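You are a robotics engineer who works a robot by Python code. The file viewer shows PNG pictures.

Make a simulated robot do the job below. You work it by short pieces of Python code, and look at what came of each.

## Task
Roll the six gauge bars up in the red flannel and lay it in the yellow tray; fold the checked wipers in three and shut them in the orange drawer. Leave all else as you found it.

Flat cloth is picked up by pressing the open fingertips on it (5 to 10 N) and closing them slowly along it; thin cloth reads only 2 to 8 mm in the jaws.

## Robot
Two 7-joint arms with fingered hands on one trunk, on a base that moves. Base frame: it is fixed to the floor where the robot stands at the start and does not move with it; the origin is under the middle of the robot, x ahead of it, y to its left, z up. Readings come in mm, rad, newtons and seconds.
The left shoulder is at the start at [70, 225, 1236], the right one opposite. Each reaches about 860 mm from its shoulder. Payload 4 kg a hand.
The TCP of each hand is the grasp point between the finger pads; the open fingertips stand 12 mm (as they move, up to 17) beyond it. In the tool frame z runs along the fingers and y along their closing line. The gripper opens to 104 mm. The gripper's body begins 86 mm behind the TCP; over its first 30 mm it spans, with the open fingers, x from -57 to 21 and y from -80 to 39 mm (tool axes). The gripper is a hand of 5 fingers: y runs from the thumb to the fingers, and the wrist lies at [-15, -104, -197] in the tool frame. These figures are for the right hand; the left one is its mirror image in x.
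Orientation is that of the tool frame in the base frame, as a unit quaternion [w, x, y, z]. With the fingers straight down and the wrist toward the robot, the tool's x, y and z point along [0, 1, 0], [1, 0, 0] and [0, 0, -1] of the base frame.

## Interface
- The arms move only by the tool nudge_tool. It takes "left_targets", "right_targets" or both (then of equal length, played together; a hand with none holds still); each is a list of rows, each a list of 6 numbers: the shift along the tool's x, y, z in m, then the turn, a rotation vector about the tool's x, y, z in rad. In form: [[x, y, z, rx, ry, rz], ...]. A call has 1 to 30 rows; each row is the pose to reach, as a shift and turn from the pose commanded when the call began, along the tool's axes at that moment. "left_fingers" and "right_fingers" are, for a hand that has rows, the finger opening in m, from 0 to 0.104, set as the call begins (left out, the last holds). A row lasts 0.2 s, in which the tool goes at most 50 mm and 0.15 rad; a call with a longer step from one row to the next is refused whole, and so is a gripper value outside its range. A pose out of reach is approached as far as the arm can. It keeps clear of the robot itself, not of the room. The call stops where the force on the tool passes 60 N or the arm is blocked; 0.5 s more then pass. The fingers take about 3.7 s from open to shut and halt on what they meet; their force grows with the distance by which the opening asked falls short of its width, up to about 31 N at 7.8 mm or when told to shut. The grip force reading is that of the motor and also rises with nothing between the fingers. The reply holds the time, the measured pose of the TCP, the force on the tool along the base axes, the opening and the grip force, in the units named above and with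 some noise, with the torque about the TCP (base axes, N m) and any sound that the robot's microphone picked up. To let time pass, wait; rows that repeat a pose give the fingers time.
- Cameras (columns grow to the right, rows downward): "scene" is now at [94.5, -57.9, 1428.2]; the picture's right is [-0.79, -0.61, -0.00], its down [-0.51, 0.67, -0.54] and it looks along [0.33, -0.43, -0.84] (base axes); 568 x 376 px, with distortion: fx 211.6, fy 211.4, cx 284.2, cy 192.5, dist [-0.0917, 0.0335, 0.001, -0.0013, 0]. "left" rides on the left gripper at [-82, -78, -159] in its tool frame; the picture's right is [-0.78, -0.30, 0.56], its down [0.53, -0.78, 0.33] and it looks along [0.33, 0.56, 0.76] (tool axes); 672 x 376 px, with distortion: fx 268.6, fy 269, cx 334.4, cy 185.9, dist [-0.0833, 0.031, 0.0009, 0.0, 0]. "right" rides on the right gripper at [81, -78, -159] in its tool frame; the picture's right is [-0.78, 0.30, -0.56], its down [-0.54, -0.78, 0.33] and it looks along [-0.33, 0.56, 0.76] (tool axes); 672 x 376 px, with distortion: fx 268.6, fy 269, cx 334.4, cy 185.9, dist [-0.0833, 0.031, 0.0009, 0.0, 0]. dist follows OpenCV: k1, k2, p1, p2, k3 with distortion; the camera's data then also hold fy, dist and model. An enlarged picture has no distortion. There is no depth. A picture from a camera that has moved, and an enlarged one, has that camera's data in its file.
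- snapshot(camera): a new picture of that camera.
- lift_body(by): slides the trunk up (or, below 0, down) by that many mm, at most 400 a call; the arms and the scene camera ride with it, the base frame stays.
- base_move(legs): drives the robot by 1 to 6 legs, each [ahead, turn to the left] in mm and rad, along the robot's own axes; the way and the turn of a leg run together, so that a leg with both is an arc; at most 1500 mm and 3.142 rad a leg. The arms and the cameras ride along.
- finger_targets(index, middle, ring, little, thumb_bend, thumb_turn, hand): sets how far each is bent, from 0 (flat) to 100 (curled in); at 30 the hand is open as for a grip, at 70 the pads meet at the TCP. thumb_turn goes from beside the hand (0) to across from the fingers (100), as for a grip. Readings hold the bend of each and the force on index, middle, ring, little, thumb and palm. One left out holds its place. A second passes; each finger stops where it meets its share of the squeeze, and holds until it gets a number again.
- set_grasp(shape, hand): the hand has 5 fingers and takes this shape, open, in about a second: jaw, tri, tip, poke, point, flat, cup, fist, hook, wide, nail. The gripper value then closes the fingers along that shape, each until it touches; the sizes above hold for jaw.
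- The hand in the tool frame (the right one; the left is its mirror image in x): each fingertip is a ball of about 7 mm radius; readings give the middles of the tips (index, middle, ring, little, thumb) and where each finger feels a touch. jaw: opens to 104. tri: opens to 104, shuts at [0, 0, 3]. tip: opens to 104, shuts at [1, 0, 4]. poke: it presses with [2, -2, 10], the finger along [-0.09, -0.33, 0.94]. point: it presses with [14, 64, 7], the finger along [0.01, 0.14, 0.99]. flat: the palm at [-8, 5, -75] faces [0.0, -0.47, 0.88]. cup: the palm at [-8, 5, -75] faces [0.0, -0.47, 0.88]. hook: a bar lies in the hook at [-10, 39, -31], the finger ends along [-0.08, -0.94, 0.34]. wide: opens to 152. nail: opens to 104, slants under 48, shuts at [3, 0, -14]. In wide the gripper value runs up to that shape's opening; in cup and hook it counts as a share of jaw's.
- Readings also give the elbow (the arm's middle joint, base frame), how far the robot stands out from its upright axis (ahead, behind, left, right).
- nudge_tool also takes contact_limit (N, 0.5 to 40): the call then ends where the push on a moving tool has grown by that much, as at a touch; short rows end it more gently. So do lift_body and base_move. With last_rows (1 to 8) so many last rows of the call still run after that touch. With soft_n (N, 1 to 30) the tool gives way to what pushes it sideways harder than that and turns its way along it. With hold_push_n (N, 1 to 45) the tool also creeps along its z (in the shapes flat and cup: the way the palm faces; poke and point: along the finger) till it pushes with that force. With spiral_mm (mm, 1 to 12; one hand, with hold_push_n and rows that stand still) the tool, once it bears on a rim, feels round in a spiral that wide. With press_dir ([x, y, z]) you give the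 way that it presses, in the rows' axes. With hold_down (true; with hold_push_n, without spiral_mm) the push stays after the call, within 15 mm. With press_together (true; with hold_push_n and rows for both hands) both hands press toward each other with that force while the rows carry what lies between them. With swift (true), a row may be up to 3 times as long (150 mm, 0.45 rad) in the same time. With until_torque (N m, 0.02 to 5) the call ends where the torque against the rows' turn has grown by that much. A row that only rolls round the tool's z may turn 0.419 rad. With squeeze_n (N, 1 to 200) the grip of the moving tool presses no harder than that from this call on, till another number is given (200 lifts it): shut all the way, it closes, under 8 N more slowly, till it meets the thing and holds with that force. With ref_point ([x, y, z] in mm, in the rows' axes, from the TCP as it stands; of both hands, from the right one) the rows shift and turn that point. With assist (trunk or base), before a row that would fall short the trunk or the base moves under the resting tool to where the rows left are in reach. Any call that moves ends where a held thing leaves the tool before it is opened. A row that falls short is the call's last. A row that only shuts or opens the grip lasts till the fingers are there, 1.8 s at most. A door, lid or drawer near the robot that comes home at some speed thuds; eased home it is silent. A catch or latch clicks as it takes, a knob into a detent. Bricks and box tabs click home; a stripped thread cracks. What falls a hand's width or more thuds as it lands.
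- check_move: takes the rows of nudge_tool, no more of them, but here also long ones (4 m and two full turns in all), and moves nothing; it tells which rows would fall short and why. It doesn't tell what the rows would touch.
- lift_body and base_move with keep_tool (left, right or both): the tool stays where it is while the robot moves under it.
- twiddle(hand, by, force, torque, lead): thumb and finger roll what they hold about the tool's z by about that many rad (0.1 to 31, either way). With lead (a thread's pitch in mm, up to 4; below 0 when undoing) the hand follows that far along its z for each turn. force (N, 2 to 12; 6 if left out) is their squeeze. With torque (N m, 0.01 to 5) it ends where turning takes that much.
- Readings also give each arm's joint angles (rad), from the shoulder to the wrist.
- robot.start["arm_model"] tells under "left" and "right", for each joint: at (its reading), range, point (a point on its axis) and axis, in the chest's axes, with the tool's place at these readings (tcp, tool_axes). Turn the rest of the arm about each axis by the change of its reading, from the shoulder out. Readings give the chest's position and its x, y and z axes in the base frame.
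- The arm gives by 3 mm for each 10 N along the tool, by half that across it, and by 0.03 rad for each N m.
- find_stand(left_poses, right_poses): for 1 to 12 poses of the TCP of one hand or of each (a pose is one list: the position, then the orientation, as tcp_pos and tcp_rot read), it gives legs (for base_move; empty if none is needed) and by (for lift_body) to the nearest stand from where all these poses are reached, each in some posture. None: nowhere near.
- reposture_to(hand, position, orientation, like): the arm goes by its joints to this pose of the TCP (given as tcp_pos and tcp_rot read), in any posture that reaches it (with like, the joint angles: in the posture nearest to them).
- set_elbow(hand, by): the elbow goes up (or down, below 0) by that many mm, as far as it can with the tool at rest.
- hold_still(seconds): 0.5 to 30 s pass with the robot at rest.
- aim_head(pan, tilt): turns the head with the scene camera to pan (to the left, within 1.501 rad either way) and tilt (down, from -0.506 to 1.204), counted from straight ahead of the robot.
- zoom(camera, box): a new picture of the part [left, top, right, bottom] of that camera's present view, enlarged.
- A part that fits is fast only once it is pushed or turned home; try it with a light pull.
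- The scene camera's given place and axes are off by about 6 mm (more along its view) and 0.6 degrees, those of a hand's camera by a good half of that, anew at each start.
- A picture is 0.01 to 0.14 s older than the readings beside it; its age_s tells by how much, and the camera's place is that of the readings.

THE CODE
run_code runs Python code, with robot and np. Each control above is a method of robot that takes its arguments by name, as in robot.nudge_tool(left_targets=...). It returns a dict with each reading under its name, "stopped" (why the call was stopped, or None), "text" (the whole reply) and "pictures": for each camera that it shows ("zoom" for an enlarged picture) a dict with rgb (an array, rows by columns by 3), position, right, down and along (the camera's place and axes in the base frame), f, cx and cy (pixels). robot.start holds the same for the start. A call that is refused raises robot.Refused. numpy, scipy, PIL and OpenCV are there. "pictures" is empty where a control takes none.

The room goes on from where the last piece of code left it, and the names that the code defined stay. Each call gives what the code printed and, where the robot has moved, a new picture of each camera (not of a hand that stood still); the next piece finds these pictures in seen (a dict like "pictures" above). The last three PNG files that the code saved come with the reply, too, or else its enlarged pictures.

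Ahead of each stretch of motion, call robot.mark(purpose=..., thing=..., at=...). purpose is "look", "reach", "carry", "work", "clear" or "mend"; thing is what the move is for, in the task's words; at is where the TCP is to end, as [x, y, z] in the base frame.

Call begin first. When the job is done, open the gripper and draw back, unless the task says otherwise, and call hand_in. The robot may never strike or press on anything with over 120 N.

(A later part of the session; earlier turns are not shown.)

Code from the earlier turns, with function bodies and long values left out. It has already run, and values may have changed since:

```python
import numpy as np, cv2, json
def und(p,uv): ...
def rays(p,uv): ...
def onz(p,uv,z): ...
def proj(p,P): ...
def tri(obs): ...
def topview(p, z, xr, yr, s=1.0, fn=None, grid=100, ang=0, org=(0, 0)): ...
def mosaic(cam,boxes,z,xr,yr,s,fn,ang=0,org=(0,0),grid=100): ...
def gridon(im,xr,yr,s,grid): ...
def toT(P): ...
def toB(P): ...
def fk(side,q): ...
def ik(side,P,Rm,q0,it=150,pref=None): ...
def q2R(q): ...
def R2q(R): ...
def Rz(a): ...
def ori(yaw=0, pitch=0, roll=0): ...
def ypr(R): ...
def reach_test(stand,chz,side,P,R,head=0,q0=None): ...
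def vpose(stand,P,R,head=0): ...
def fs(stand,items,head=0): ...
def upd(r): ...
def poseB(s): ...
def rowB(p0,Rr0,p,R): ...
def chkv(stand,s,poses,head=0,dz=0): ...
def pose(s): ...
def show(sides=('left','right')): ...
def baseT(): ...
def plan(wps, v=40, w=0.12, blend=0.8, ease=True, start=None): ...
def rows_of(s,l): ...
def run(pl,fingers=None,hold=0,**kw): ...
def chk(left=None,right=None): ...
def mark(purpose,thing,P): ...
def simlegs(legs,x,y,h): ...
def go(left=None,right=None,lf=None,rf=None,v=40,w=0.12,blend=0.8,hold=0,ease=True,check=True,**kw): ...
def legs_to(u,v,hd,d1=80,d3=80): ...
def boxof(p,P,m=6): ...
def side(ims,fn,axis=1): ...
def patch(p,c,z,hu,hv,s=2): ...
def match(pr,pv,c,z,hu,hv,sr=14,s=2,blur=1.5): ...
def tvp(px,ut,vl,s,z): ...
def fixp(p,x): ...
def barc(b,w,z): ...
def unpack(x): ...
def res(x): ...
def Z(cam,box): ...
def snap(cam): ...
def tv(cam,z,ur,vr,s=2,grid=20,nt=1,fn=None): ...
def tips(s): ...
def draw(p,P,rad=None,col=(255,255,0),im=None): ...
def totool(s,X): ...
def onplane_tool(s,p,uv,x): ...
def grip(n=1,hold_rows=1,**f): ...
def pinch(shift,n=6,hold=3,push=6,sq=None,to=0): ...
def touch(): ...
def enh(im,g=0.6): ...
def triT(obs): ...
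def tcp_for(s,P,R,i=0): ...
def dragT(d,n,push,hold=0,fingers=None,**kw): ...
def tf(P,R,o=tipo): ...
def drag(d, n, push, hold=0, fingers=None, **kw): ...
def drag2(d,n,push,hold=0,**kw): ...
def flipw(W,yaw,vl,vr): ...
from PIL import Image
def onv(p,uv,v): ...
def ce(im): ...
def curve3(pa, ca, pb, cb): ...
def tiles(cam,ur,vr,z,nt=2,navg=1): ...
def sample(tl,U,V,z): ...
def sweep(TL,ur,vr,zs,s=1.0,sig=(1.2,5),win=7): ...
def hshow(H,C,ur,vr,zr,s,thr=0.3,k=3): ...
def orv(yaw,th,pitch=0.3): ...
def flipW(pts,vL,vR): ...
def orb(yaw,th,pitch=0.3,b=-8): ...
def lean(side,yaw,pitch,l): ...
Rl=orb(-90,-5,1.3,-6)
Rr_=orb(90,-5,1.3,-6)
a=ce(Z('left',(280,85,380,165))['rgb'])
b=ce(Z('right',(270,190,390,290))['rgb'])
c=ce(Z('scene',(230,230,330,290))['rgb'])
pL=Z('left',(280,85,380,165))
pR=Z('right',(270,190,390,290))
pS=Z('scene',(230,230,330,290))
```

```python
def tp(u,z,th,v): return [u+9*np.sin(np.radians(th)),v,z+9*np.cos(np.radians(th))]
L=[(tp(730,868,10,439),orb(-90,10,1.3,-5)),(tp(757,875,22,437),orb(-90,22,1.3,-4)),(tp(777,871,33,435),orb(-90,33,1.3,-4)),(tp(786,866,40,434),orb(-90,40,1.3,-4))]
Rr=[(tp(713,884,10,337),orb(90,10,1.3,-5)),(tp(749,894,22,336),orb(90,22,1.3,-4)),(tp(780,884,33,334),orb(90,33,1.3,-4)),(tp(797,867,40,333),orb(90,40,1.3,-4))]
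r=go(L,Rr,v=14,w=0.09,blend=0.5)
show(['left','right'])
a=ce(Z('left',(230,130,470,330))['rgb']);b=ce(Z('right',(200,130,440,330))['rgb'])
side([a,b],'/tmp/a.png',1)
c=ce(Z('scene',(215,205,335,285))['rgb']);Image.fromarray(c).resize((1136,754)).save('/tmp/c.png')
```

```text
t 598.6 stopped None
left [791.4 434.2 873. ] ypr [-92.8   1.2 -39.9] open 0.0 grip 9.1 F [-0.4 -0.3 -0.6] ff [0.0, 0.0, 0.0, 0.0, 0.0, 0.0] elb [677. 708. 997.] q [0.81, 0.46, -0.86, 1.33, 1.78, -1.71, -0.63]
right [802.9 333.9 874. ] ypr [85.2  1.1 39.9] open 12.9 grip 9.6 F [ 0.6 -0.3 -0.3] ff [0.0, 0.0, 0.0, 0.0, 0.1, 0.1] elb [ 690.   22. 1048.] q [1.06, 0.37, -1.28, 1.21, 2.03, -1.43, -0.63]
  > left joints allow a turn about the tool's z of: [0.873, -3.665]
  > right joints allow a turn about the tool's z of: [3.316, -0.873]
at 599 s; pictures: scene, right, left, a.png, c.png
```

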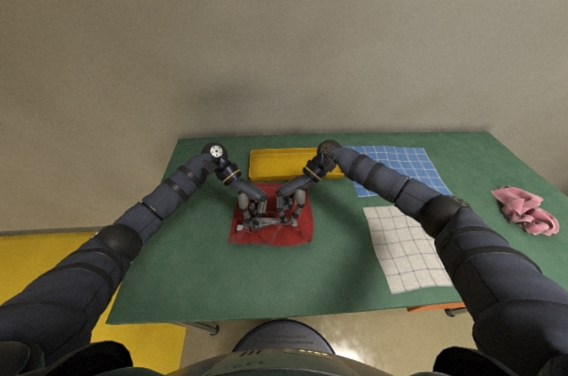

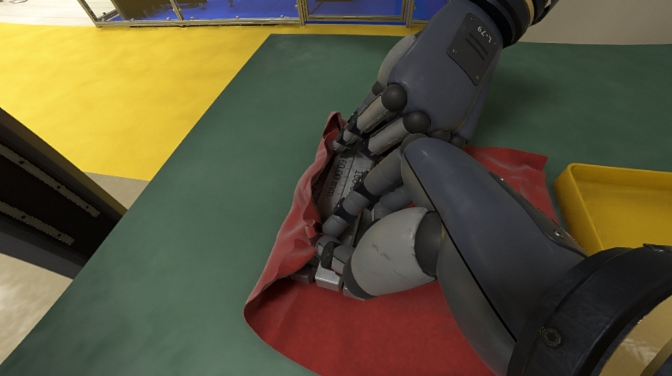

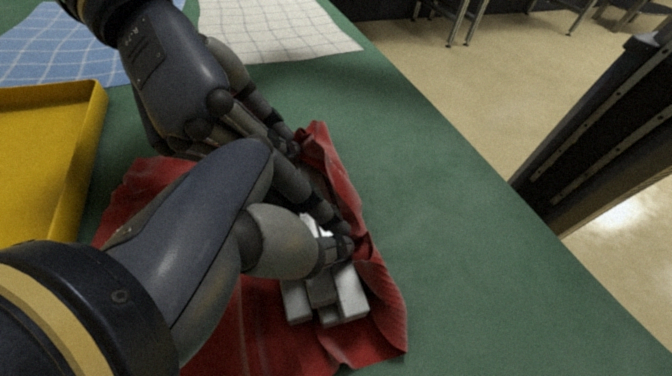

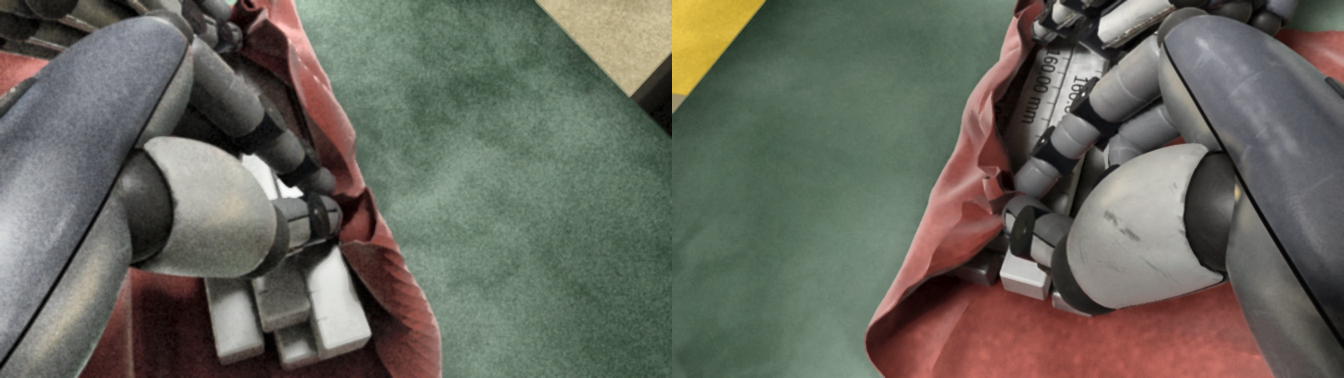

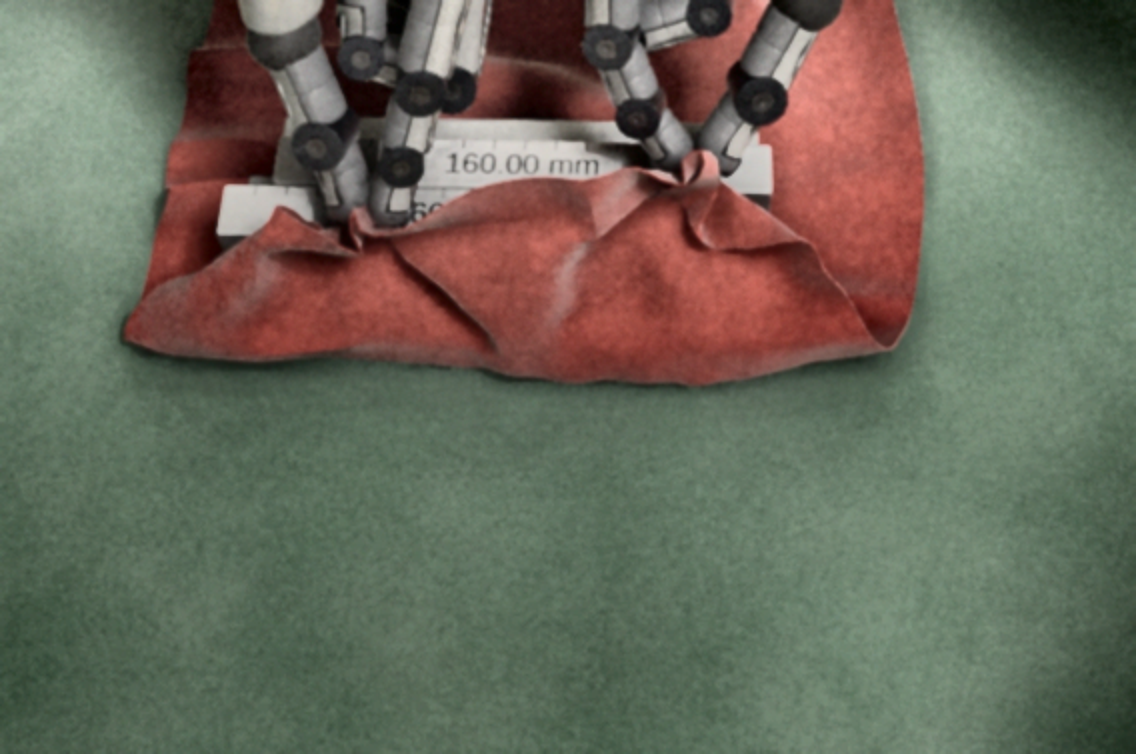

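```python
r=go([([800,433.5,872],None)],[([812,333,872],None)],v=5,blend=0.4)
print(r['stopped']);show(['left','right'])
c=ce(Z('scene',(215,205,335,285))['rgb'])
r=grip(n=2,left=22,right=26)
mark('reach','red flannel',[960,385,860])
r=go([([822,435,876],None),([900,455,890],orb(-90,15,1.3,-3))],[([832,330,876],None),([895,315,890],orb(90,15,1.3,-6))],lf=34,rf=34,v=[12,30],w=0.14,blend=0.5)
show(['left','right'])
d=ce(Z('scene',(215,205,335,285))['rgb']);side([c,d],'/tmp/c.png',1)
a=ce(Z('left',(420,30,672,300))['rgb']);b=ce(Z('right',(0,30,260,300))['rgb'])
side([a,b],'/tmp/a.png',1)
```

```text
None
t 599.7 stopped None
left [799.7 433.2 871.2] ypr [-92.8   1.  -39.9] open 0.0 grip 9.4 F [-0.9 -1.2 -1.2] ff [0.0, 0.1, 0.1, 0.1, 0.1, 0.0] elb [ 682.  701. 1000.] q [0.83, 0.44, -0.86, 1.28, 1.77, -1.72, -0.65]
right [811.6 332.6 872.5] ypr [85.2  1.1 39.9] open 12.9 grip 9.7 F [ 0.1 -0.7  0.2] ff [0.1, 0.0, 0.0, 0.1, 0.1, 0.1] elb [ 694.   29. 1049.] q [1.07, 0.35, -1.27, 1.16, 2.03, -1.44, -0.66]
  > left joints allow a turn about the tool's z of: [0.873, -3.491]
  > right joints allow a turn about the tool's z of: [3.142, -0.698]
t 602.9 stopped None
left [900.1 455.1 890. ] ypr [-92.8   1.2 -15.5] open 34.3 grip 0.0 F [ 0.3 -0.9 -1.2] ff [0.0, 0.0, 0.0, 0.0, 0.0, 0.0] elb [ 702.  708. 1032.] q [0.95, 0.46, -0.82, 1.23, 1.6, -1.6, -0.91]
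right [895.3 314.9 889.9] ypr [83.6  1.3 15.1] open 32.8 grip 0.0 F [-0.8  0.2  0.1] ff [0.1, 0.0, 0.0, 0.0, 0.1, 0.1] elb [ 701.   12. 1081.] q [1.17, 0.4, -1.26, 1.22, 1.83, -1.26, -0.77]
  > left joints allow a turn about the tool's z of: [1.047, -4.014]
  > right joints allow a turn about the tool's z of: [3.491, -0.873]
at 603 s; pictures: scene, right, left, c.png, a.png
```

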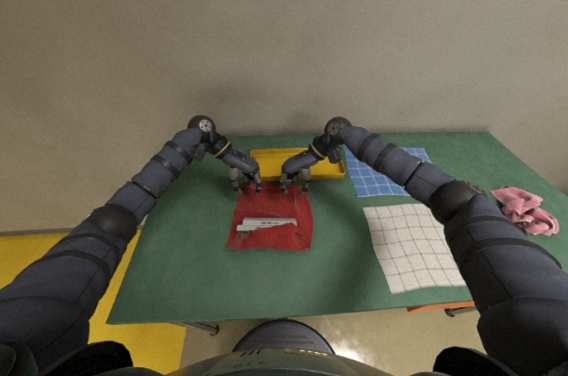

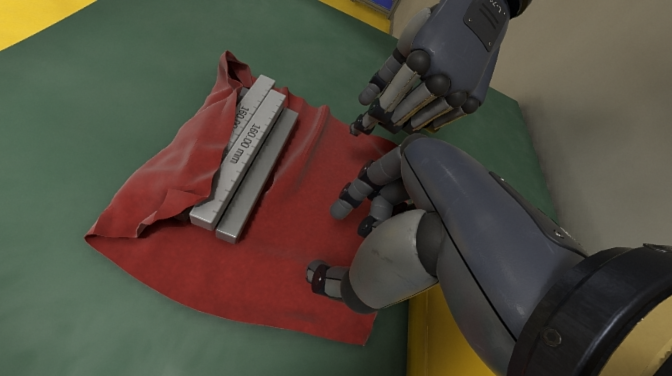

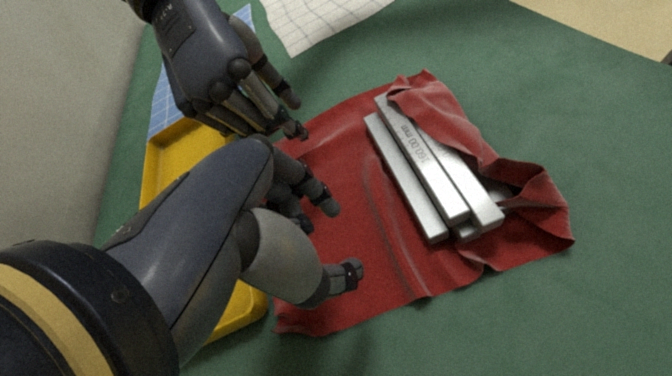

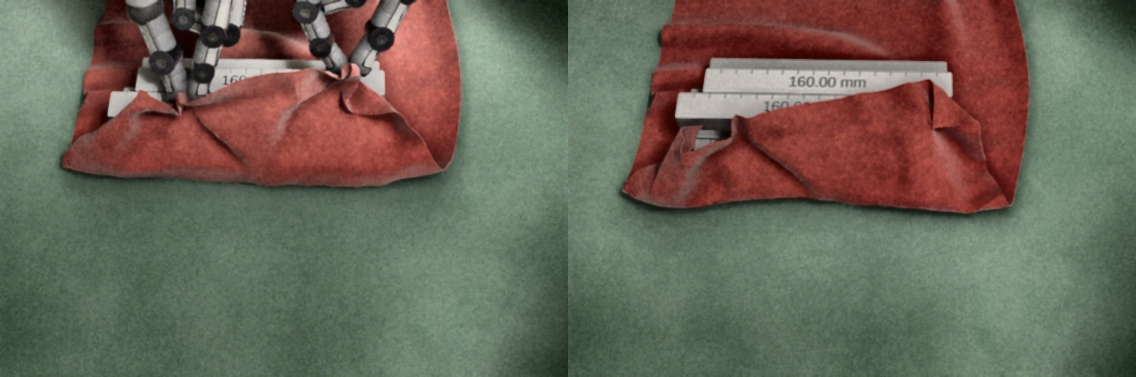

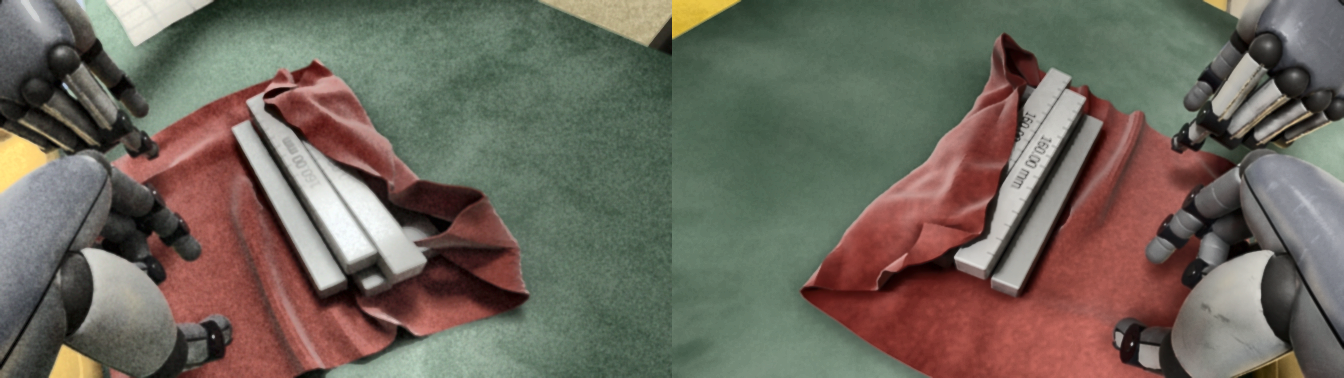

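```python
Rl=orb(-90,10,1.3,-2); Rr_=orb(90,10,1.3,-7)
r=go([([968,466,862],Rl),([972,467,846],Rl),([972,467,835.5],Rl)],[([950,311,862],Rr_),([953,310,846],Rr_),([953,310,835.5],Rr_)],v=[30,16,10],blend=0.5)
r=grip(n=3,left=34,right=34,hold_push_n=6)
show(['left','right'])
r=pinch({'left':0,'right':0},n=6,hold=3,push=6,sq=10)
show(['left','right'])
mark('work','red flannel',[690,395,880])
r=go([([964,462,868],orb(-90,5,1.3,-3))],[([946,315,868],orb(90,5,1.3,-6))],v=12)
show(['left','right'])
a=ce(Z('left',(250,150,450,330))['rgb']);b=ce(Z('right',(220,150,420,330))['rgb'])
side([a,b],'/tmp/a.png',1)
c=ce(Z('scene',(215,160,335,260))['rgb']);Image.fromarray(c).resize((1136,754)).save('/tmp/c.png')
```

```text
t 605.4 stopped None
left [971.2 466.6 832.9] ypr [-91.9   1.3  -9.8] open 34.7 grip 0.0 F [1.5 1.4 5.8] ff [0.0, 0.1, 0.1, 0.0, 4.7, 0.0] elb [ 726.  659. 1044.] q [1.03, 0.31, -0.83, 0.77, 1.52, -1.5, -1.26]
right [951.6 310.8 832.4] ypr [82.8  1.2  9.7] open 33.1 grip 0.0 F [ 1.9 -1.5  4.9] ff [0.0, 0.0, 0.0, 0.0, 3.3, 0.1] elb [ 711.   59. 1066.] q [1.13, 0.25, -1.24, 0.87, 1.77, -1.21, -1.03]
  > left joints allow a turn about the tool's z of: [0.175, -3.316]
  > right joints allow a turn about the tool's z of: [2.967, -0.349]
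t 609.4 stopped None
left [971.3 466.7 833.5] ypr [-91.9   1.1  -9.6] open 0.0 grip 9.2 F [1.6 0.5 4.7] ff [0.1, 0.0, 0.1, 0.0, 1.6, 0.0] elb [ 726.  659. 1044.] q [1.03, 0.31, -0.83, 0.78, 1.51, -1.5, -1.25]
right [951.  311.2 832.5] ypr [82.7  1.3  9.6] open 0.0 grip 10.5 F [ 0.1 -2.   7.2] ff [0.0, 0.0, 0.1, 0.0, 0.0, 0.1] elb [ 711.   60. 1065.] q [1.13, 0.25, -1.24, 0.87, 1.77, -1.21, -1.03]
  > left joints allow a turn about the tool's z of: [0.175, -3.316]
  > right joints allow a turn about the tool's z of: [2.967, -0.349]
t 610.9 stopped None
left [964.  462.4 864.7] ypr [-92.8   1.3  -5.4] open 0.0 grip 4.5 F [ 1.1  0.5 -0.8] ff [0.0, 0.0, 0.1, 0.1, 0.0, 0.1] elb [ 715.  686. 1038.] q [0.99, 0.39, -0.8, 1.02, 1.5, -1.49, -1.15]
right [946.6 314.8 864. ] ypr [83.8  1.3  5.4] open 0.0 grip 3.3 F [ 0.2 -0.  -1.3] ff [0.0, 0.1, 0.0, 0.0, 0.1, 0.0] elb [ 707.   35. 1073.] q [1.15, 0.33, -1.23, 1.07, 1.72, -1.18, -0.93]
  > left joints allow a turn about the tool's z of: [0.698, -2.618]
  > right joints allow a turn about the tool's z of: [3.316, -0.698]
at 611 s; pictures: scene, right, left, a.png, c.png
```

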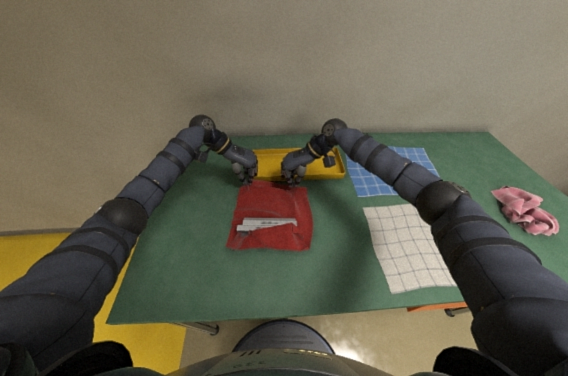

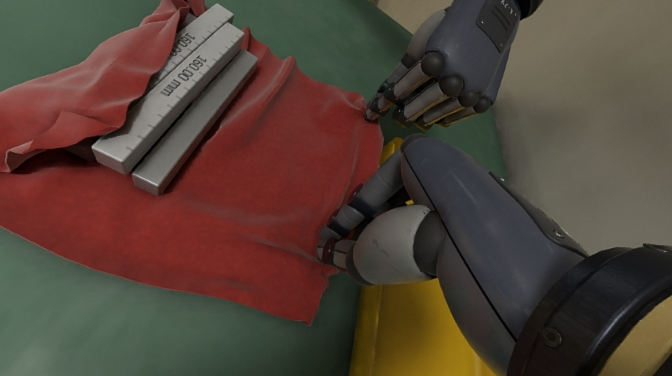

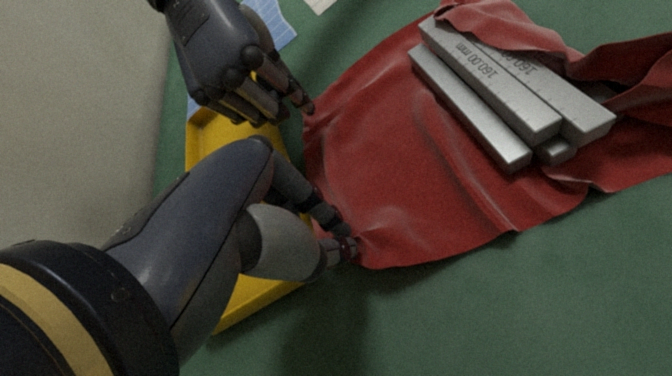

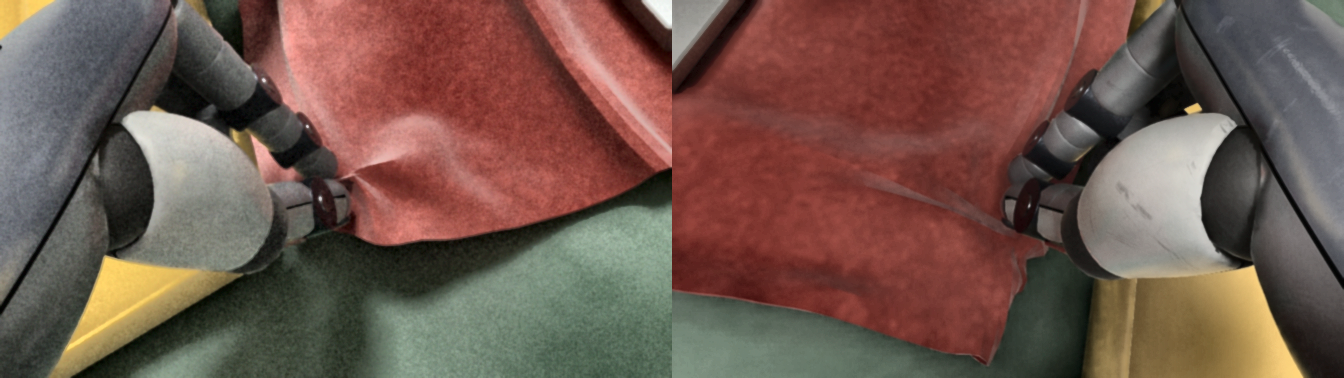

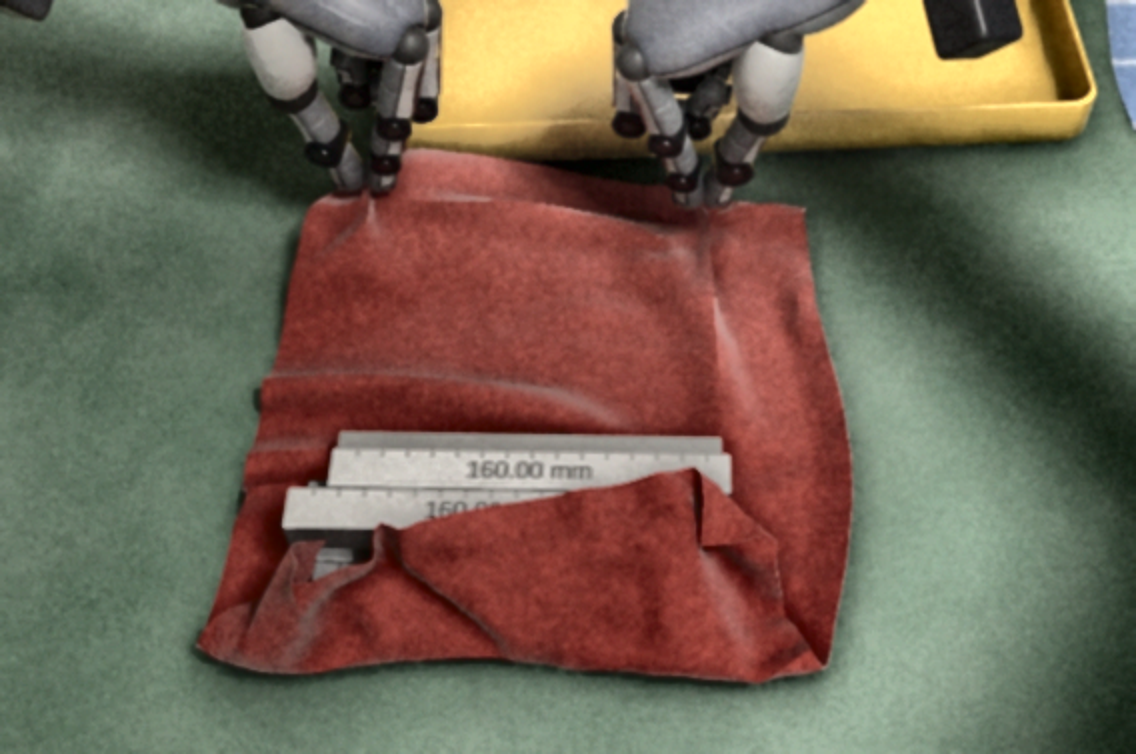

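```python
pR=Z('right',(220,150,420,330));pS=Z('scene',(215,160,335,260));pL=Z('left',(250,60,400,180))
print(triT([(pR,(313,362)),(pS,(402.5,105))]))
Image.fromarray(ce(pL['rgb'])).resize((1344,756)).save('/tmp/a.png')
b=tv('right',825,(890,1010),(240,380),s=6,grid=20,nt=1);b=ce(b)
c=ce(tv('scene',825,(890,1010),(240,380),s=6,grid=20,nt=1))
side([b,c],'/tmp/b.png',1)
```

```text
(array([963.2, 256.7, 818.8]), array([0.1, 0.1]))
at 613 s; pictures: a.png, b.png
```

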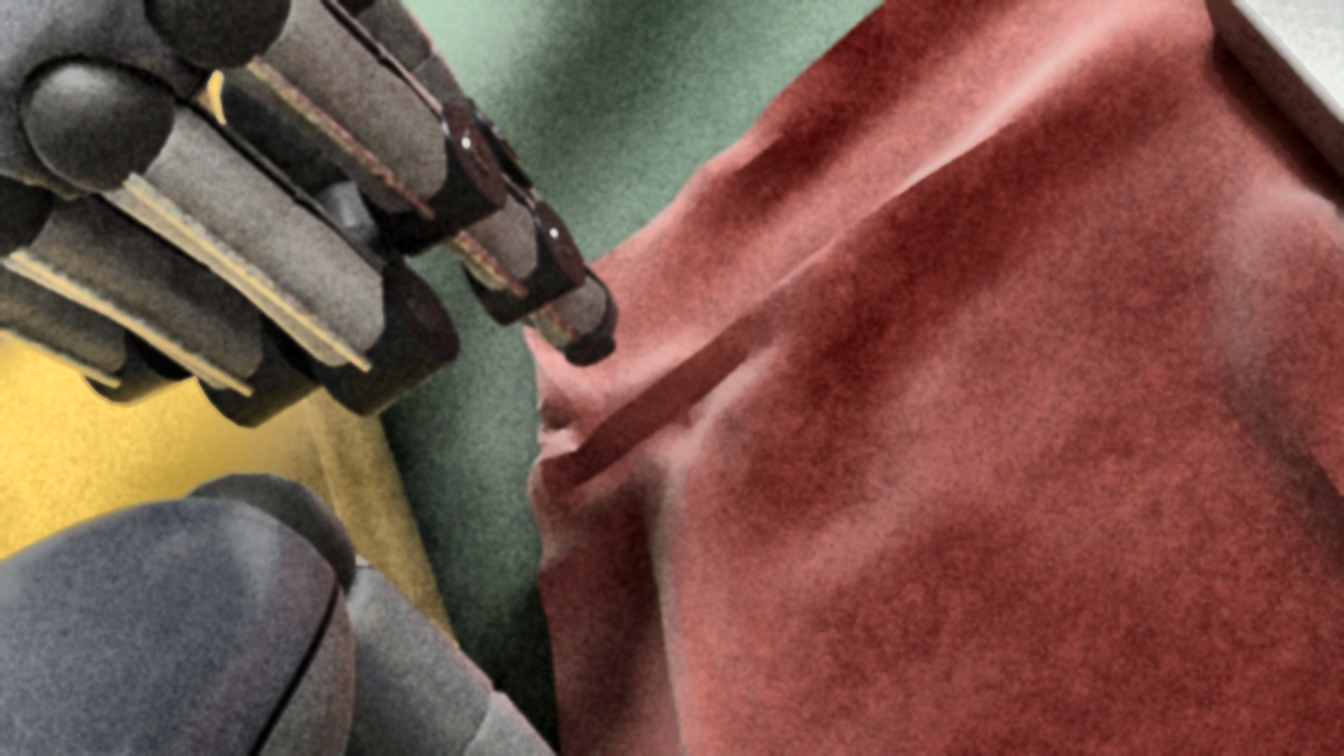

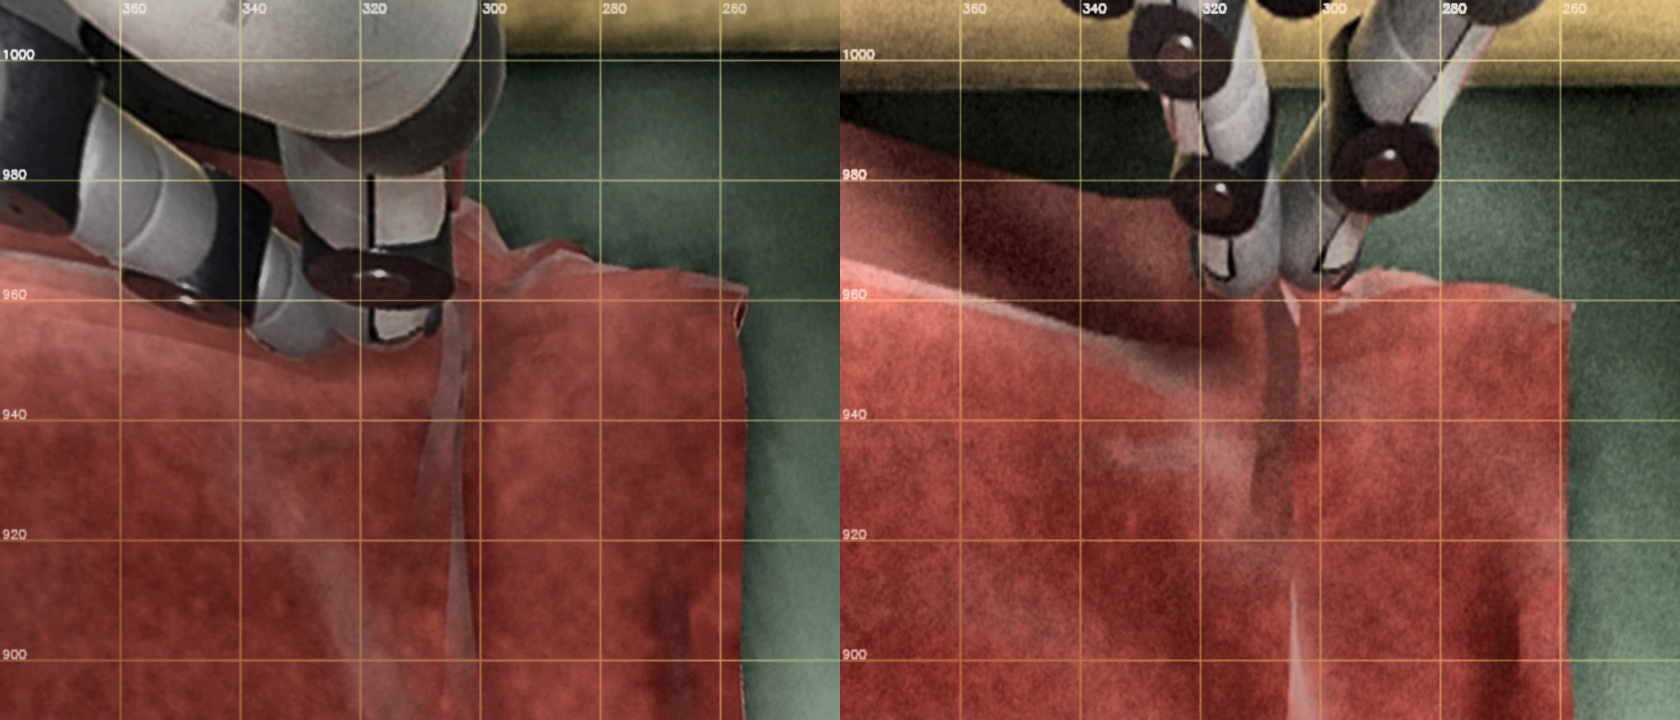

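```python
mark('mend','red flannel',[958,333,834])
Rr_=orb(90,3,1.3,-7)
r=go([([964,450,855],None),([964,447,850],None)],[([957,332,852],Rr_),([958,333,835.5],Rr_)],rf=36,v=[10,8],blend=0.4,hold=2)
print(r['stopped'])
r=grip(n=3,right=36,hold_push_n=6)
show(['right'])
r=pinch({'right':4},n=6,hold=3,push=6,sq=10)
show(['right'])
mark('work','red flannel',[690,395,880])
r=go([([960,452,868],None)],[([951,339,868],orb(90,5,1.3,-6))],v=12)
show(['left','right'])
a=ce(Z('left',(250,150,450,330))['rgb']);b=ce(Z('right',(220,150,420,330))['rgb'])
side([a,b],'/tmp/a.png',1)
c=ce(Z('scene',(215,160,335,260))['rgb']);Image.fromarray(c).resize((1136,754)).save('/tmp/c.png')
```

```text
None
t 616.3 stopped None
right [957.9 333.  832.9] ypr [83.3  1.2  2.9] open 34.7 grip 0.1 F [-1.3 -0.1  7.6] ff [0.0, 0.0, 0.0, 0.0, 0.0, 0.0] elb [ 709.   59. 1061.] q [1.12, 0.25, -1.24, 0.98, 1.67, -1.11, -0.98]
  > right joints allow a turn about the tool's z of: [2.967, -0.524]
t 620.1 stopped None
right [958.6 336.4 833. ] ypr [83.3  1.4  2.9] open 0.0 grip 10.0 F [-0.8 -1.6  5.6] ff [0.0, 0.0, 0.0, 0.0, 0.0, 0.0] elb [ 709.   61. 1061.] q [1.12, 0.24, -1.24, 0.97, 1.67, -1.11, -0.98]
  > right joints allow a turn about the tool's z of: [2.967, -0.524]
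t 621.6 stopped None
left [960.4 452.2 867.4] ypr [-92.8   1.3  -5.4] open 0.0 grip 4.7 F [-0.1  0.1 -0.5] ff [0.1, 0.0, 0.0, 0.0, 0.0, 0.0] elb [ 715.  683. 1036.] q [0.99, 0.38, -0.8, 1.05, 1.49, -1.48, -1.12]
right [950.5 339.7 864.2] ypr [83.9  1.2  4.8] open 0.0 grip 9.9 F [ 0.8 -0.4 -2.3] ff [0.0, 0.0, 0.1, 0.0, 0.1, 0.0] elb [ 713.   55. 1072.] q [1.15, 0.26, -1.22, 1.03, 1.68, -1.17, -0.91]
  > left joints allow a turn about the tool's z of: [0.698, -3.665]
  > right joints allow a turn about the tool's z of: [2.967, -0.524]
at 622 s; pictures: scene, right, left, a.png, c.png
```

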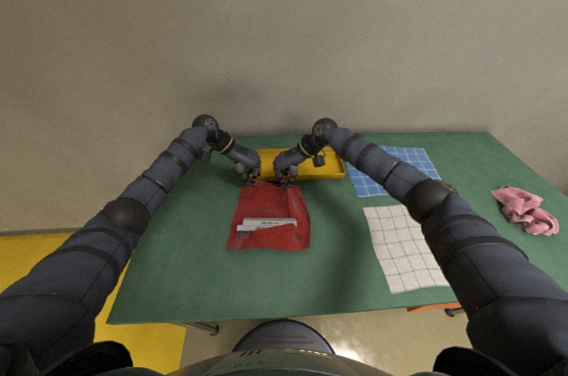

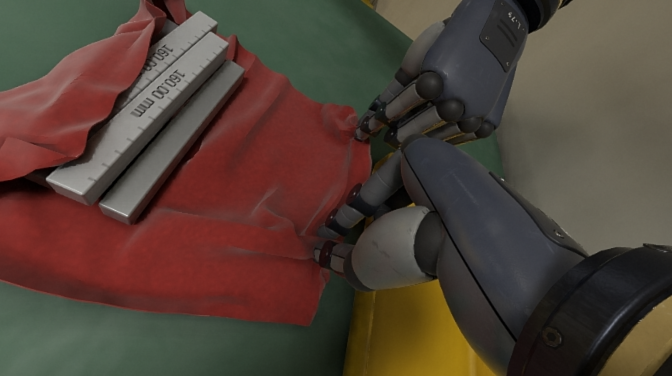

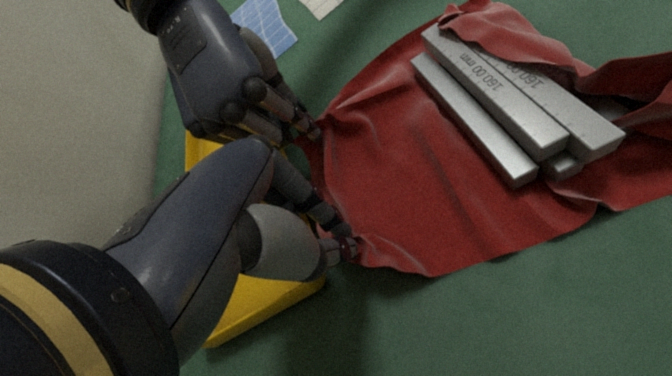

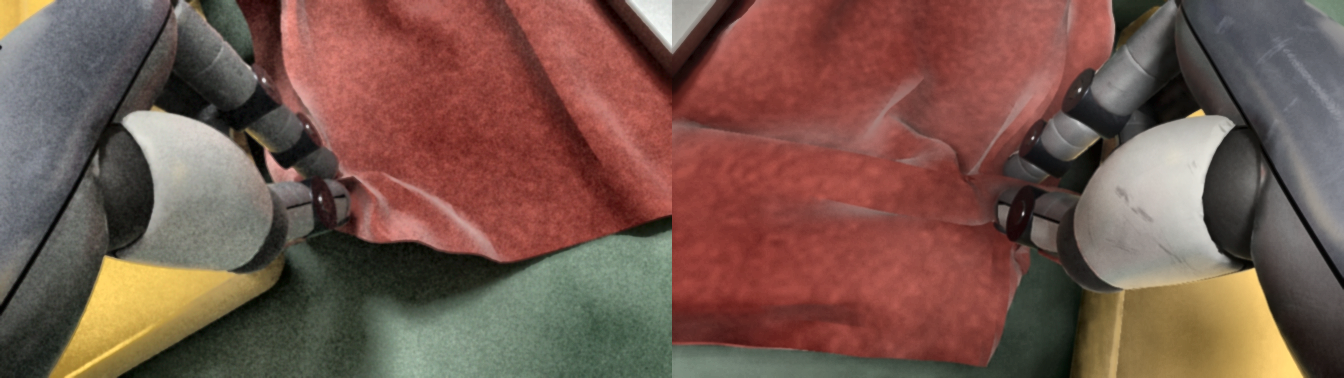

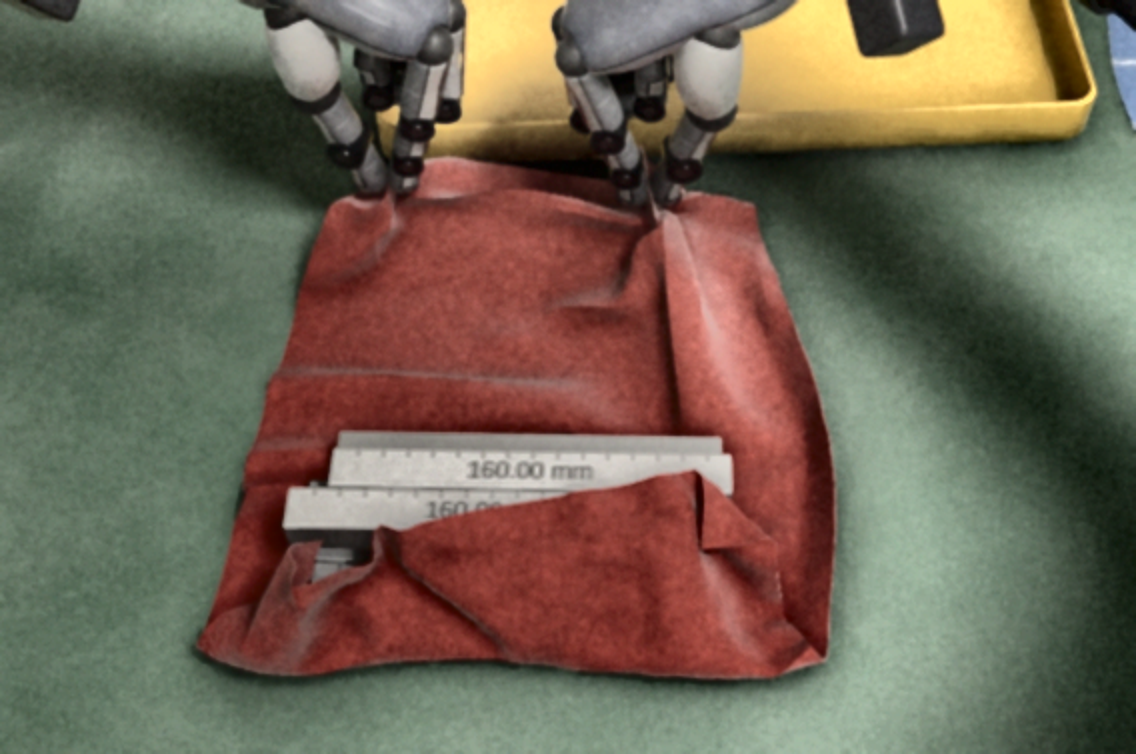

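```python
ptsL=[(931,921,0,454),(877,952,-8,457),(819,963,-15,459),(761,944,-22,461),(726,904,-28,463),(716,865,-33,464),(718,850,-35,464)]
ptsR=[(915,913,0,343),(866,941,-8,346),(810,950,-15,348),(759,933,-22,351),(729,898,-28,353),(721,866,-33,354),(722,853,-35,354)]
L=[(tp(u,z,t,v),orb(-90,t,1.3,-2)) for u,z,t,v in ptsL]
Rr=[(tp(u,z,t,v),orb(90,t,1.3,-4)) for u,z,t,v in ptsR]
r=go(L,Rr,v=[22,26,26,26,22,16,10],w=0.09,blend=0.6)
show(['left','right'])
a=ce(Z('left',(200,100,500,350))['rgb']);b=ce(Z('right',(170,100,470,350))['rgb'])
side([a,b],'/tmp/a.png',1)
c=ce(Z('scene',(215,190,335,280))['rgb']);Image.fromarray(c).resize((1136,754)).save('/tmp/c.png')
```

```text
Traceback (most recent call last):
  File "code233", line 5, in <module>
    r=go(L,Rr,v=[22,26,26,26,22,16,10],w=0.09,blend=0.6)
  File "code13", line 11, in go
    if 'fall short' in t: raise RuntimeError('NOT MOVED: '+t)
                          ^^^^^^^^^^^^^^^^^^^^^^^^^^^^^^^^^^^
RuntimeError: NOT MOVED: left hand would fall short: row 14, 15 (row 14: joint 4 at its end (1 is at the shoulder); short by 18.0 mm and 0.035 rad; another posture of the arm reaches the last pose; with assist the robot looks for a place from which the rows are in reach)
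left fingertips at the last pose, as now bent (base frame): [[838.0, 134.0, 853.0], [818.0, 152.0, 909.0], [828.0, 151.0, 923.0], [833.0, 150.0, 934.0], [846.0, 146.0, 854.0]]
right fingertips at the last pose, as now bent (base frame): [[799.0, 39.0, 855.0], [774.0, 46.0, 913.0], [782.0, 39.0, 928.0], [787.0, 35.0, 939.0], [796.0, 26.0, 857.0]]
at 625 s; pictures: scene
```

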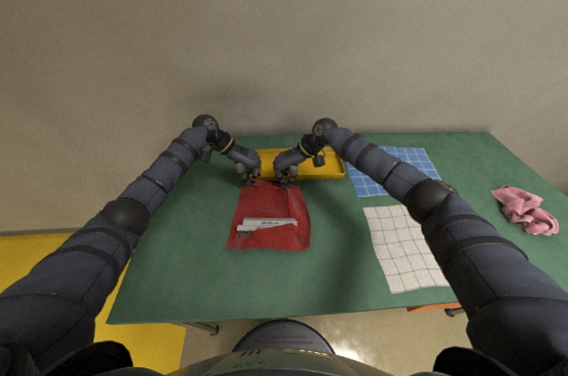

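```python
th=[2,0,-2,-5,-12,-22,-26]
L=[(tp(u,z,t,v),orb(-90,t,1.3,-2)) for (u,z,_,v),t in zip(ptsL,th)]
Rr=[(tp(u,z,t,v),orb(90,t,1.3,-4)) for (u,z,_,v),t in zip(ptsR,th)]
r=go(L,Rr,v=[22,26,26,26,22,16,10],w=0.09,blend=0.6)
show(['left','right'])
a=ce(Z('left',(200,100,500,350))['rgb']);b=ce(Z('right',(170,100,470,350))['rgb'])
side([a,b],'/tmp/a.png',1)
c=ce(Z('scene',(215,190,335,280))['rgb']);Image.fromarray(c).resize((1136,754)).save('/tmp/c.png')
```

```text
t 632.6 stopped None
left [713.4 463.7 858.2] ypr [-92.8   1.   26.1] open 0.0 grip 2.8 F [3.1 1.1 0.5] ff [0.1, 0.1, 0.1, 0.0, 0.0, 0.1] elb [ 508.  852. 1009.] q [0.2, 0.98, -0.77, 2.44, 0.77, -0.93, -0.6]
right [717.6 354.5 861.7] ypr [ 86.4   1.4 -25.8] open 0.0 grip 10.1 F [-0.7  0.4  0.7] ff [0.0, 0.1, 0.0, 0.1, 0.0, 0.0] elb [ 618.  -59. 1021.] q [0.87, 0.66, -1.48, 2.33, 0.47, -1.03, 0.0]
  > left joints allow a turn about the tool's z of: [4.189, -0.524]
  > right joints allow a turn about the tool's z of: [2.443, -3.665]
at 633 s; pictures: scene, right, left, a.png, c.png
```

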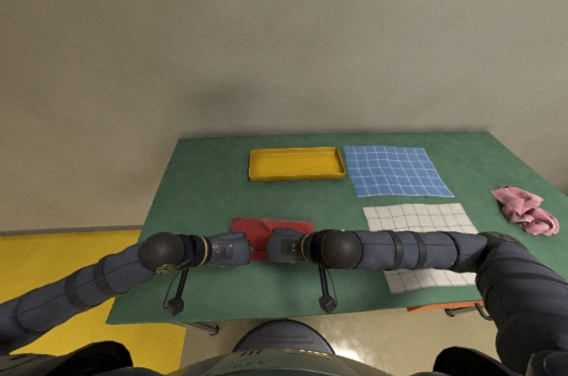

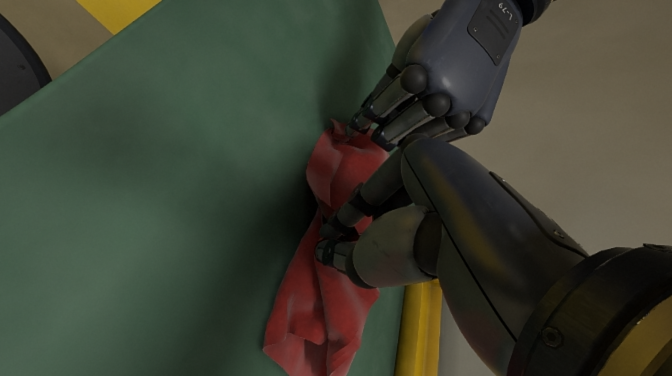

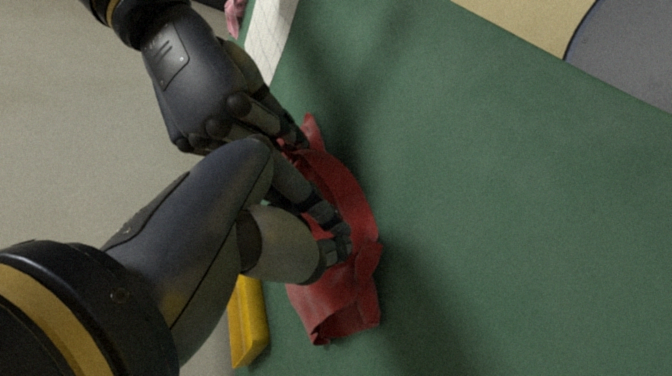

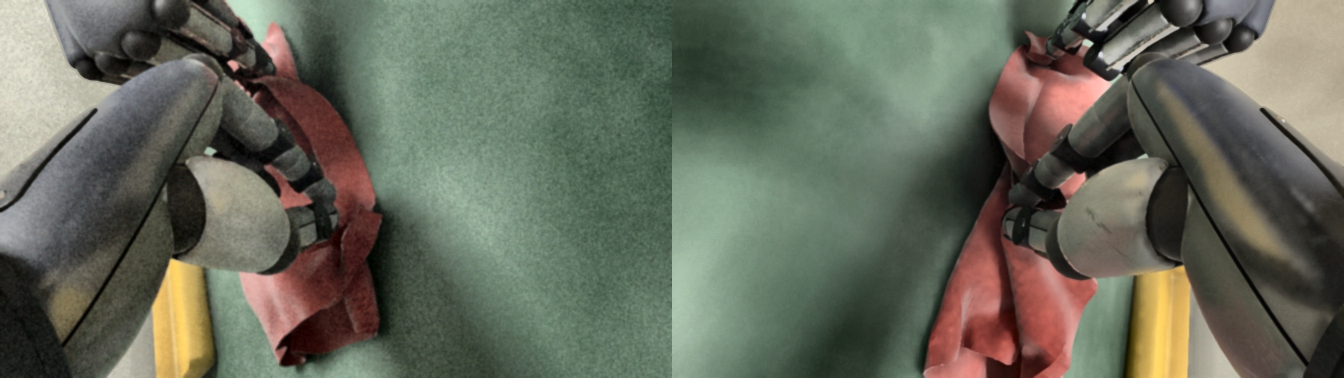

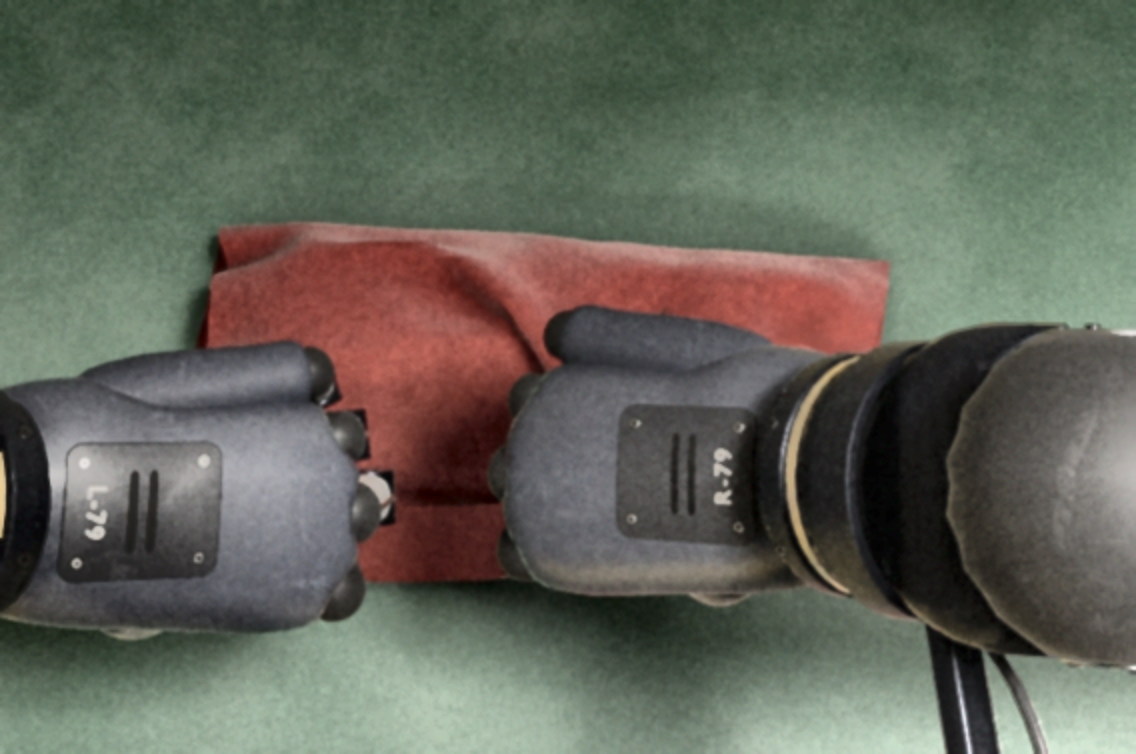

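```python
a=ce(tv('scene',838,(670,890),(230,540),s=2.6,grid=20,nt=1))
b=ce(tv('left',838,(670,890),(230,540),s=2.6,grid=20,nt=1))
c=ce(tv('right',838,(670,890),(230,540),s=2.6,grid=20,nt=1))
side([a,b,c],'/tmp/b.png',0)
a=ce(Z('left',(270,170,430,350))['rgb']);b=ce(Z('right',(240,190,420,376))['rgb'])
side([a,b],'/tmp/a.png',1)
```

```text
at 638 s; pictures: b.png, a.png
```

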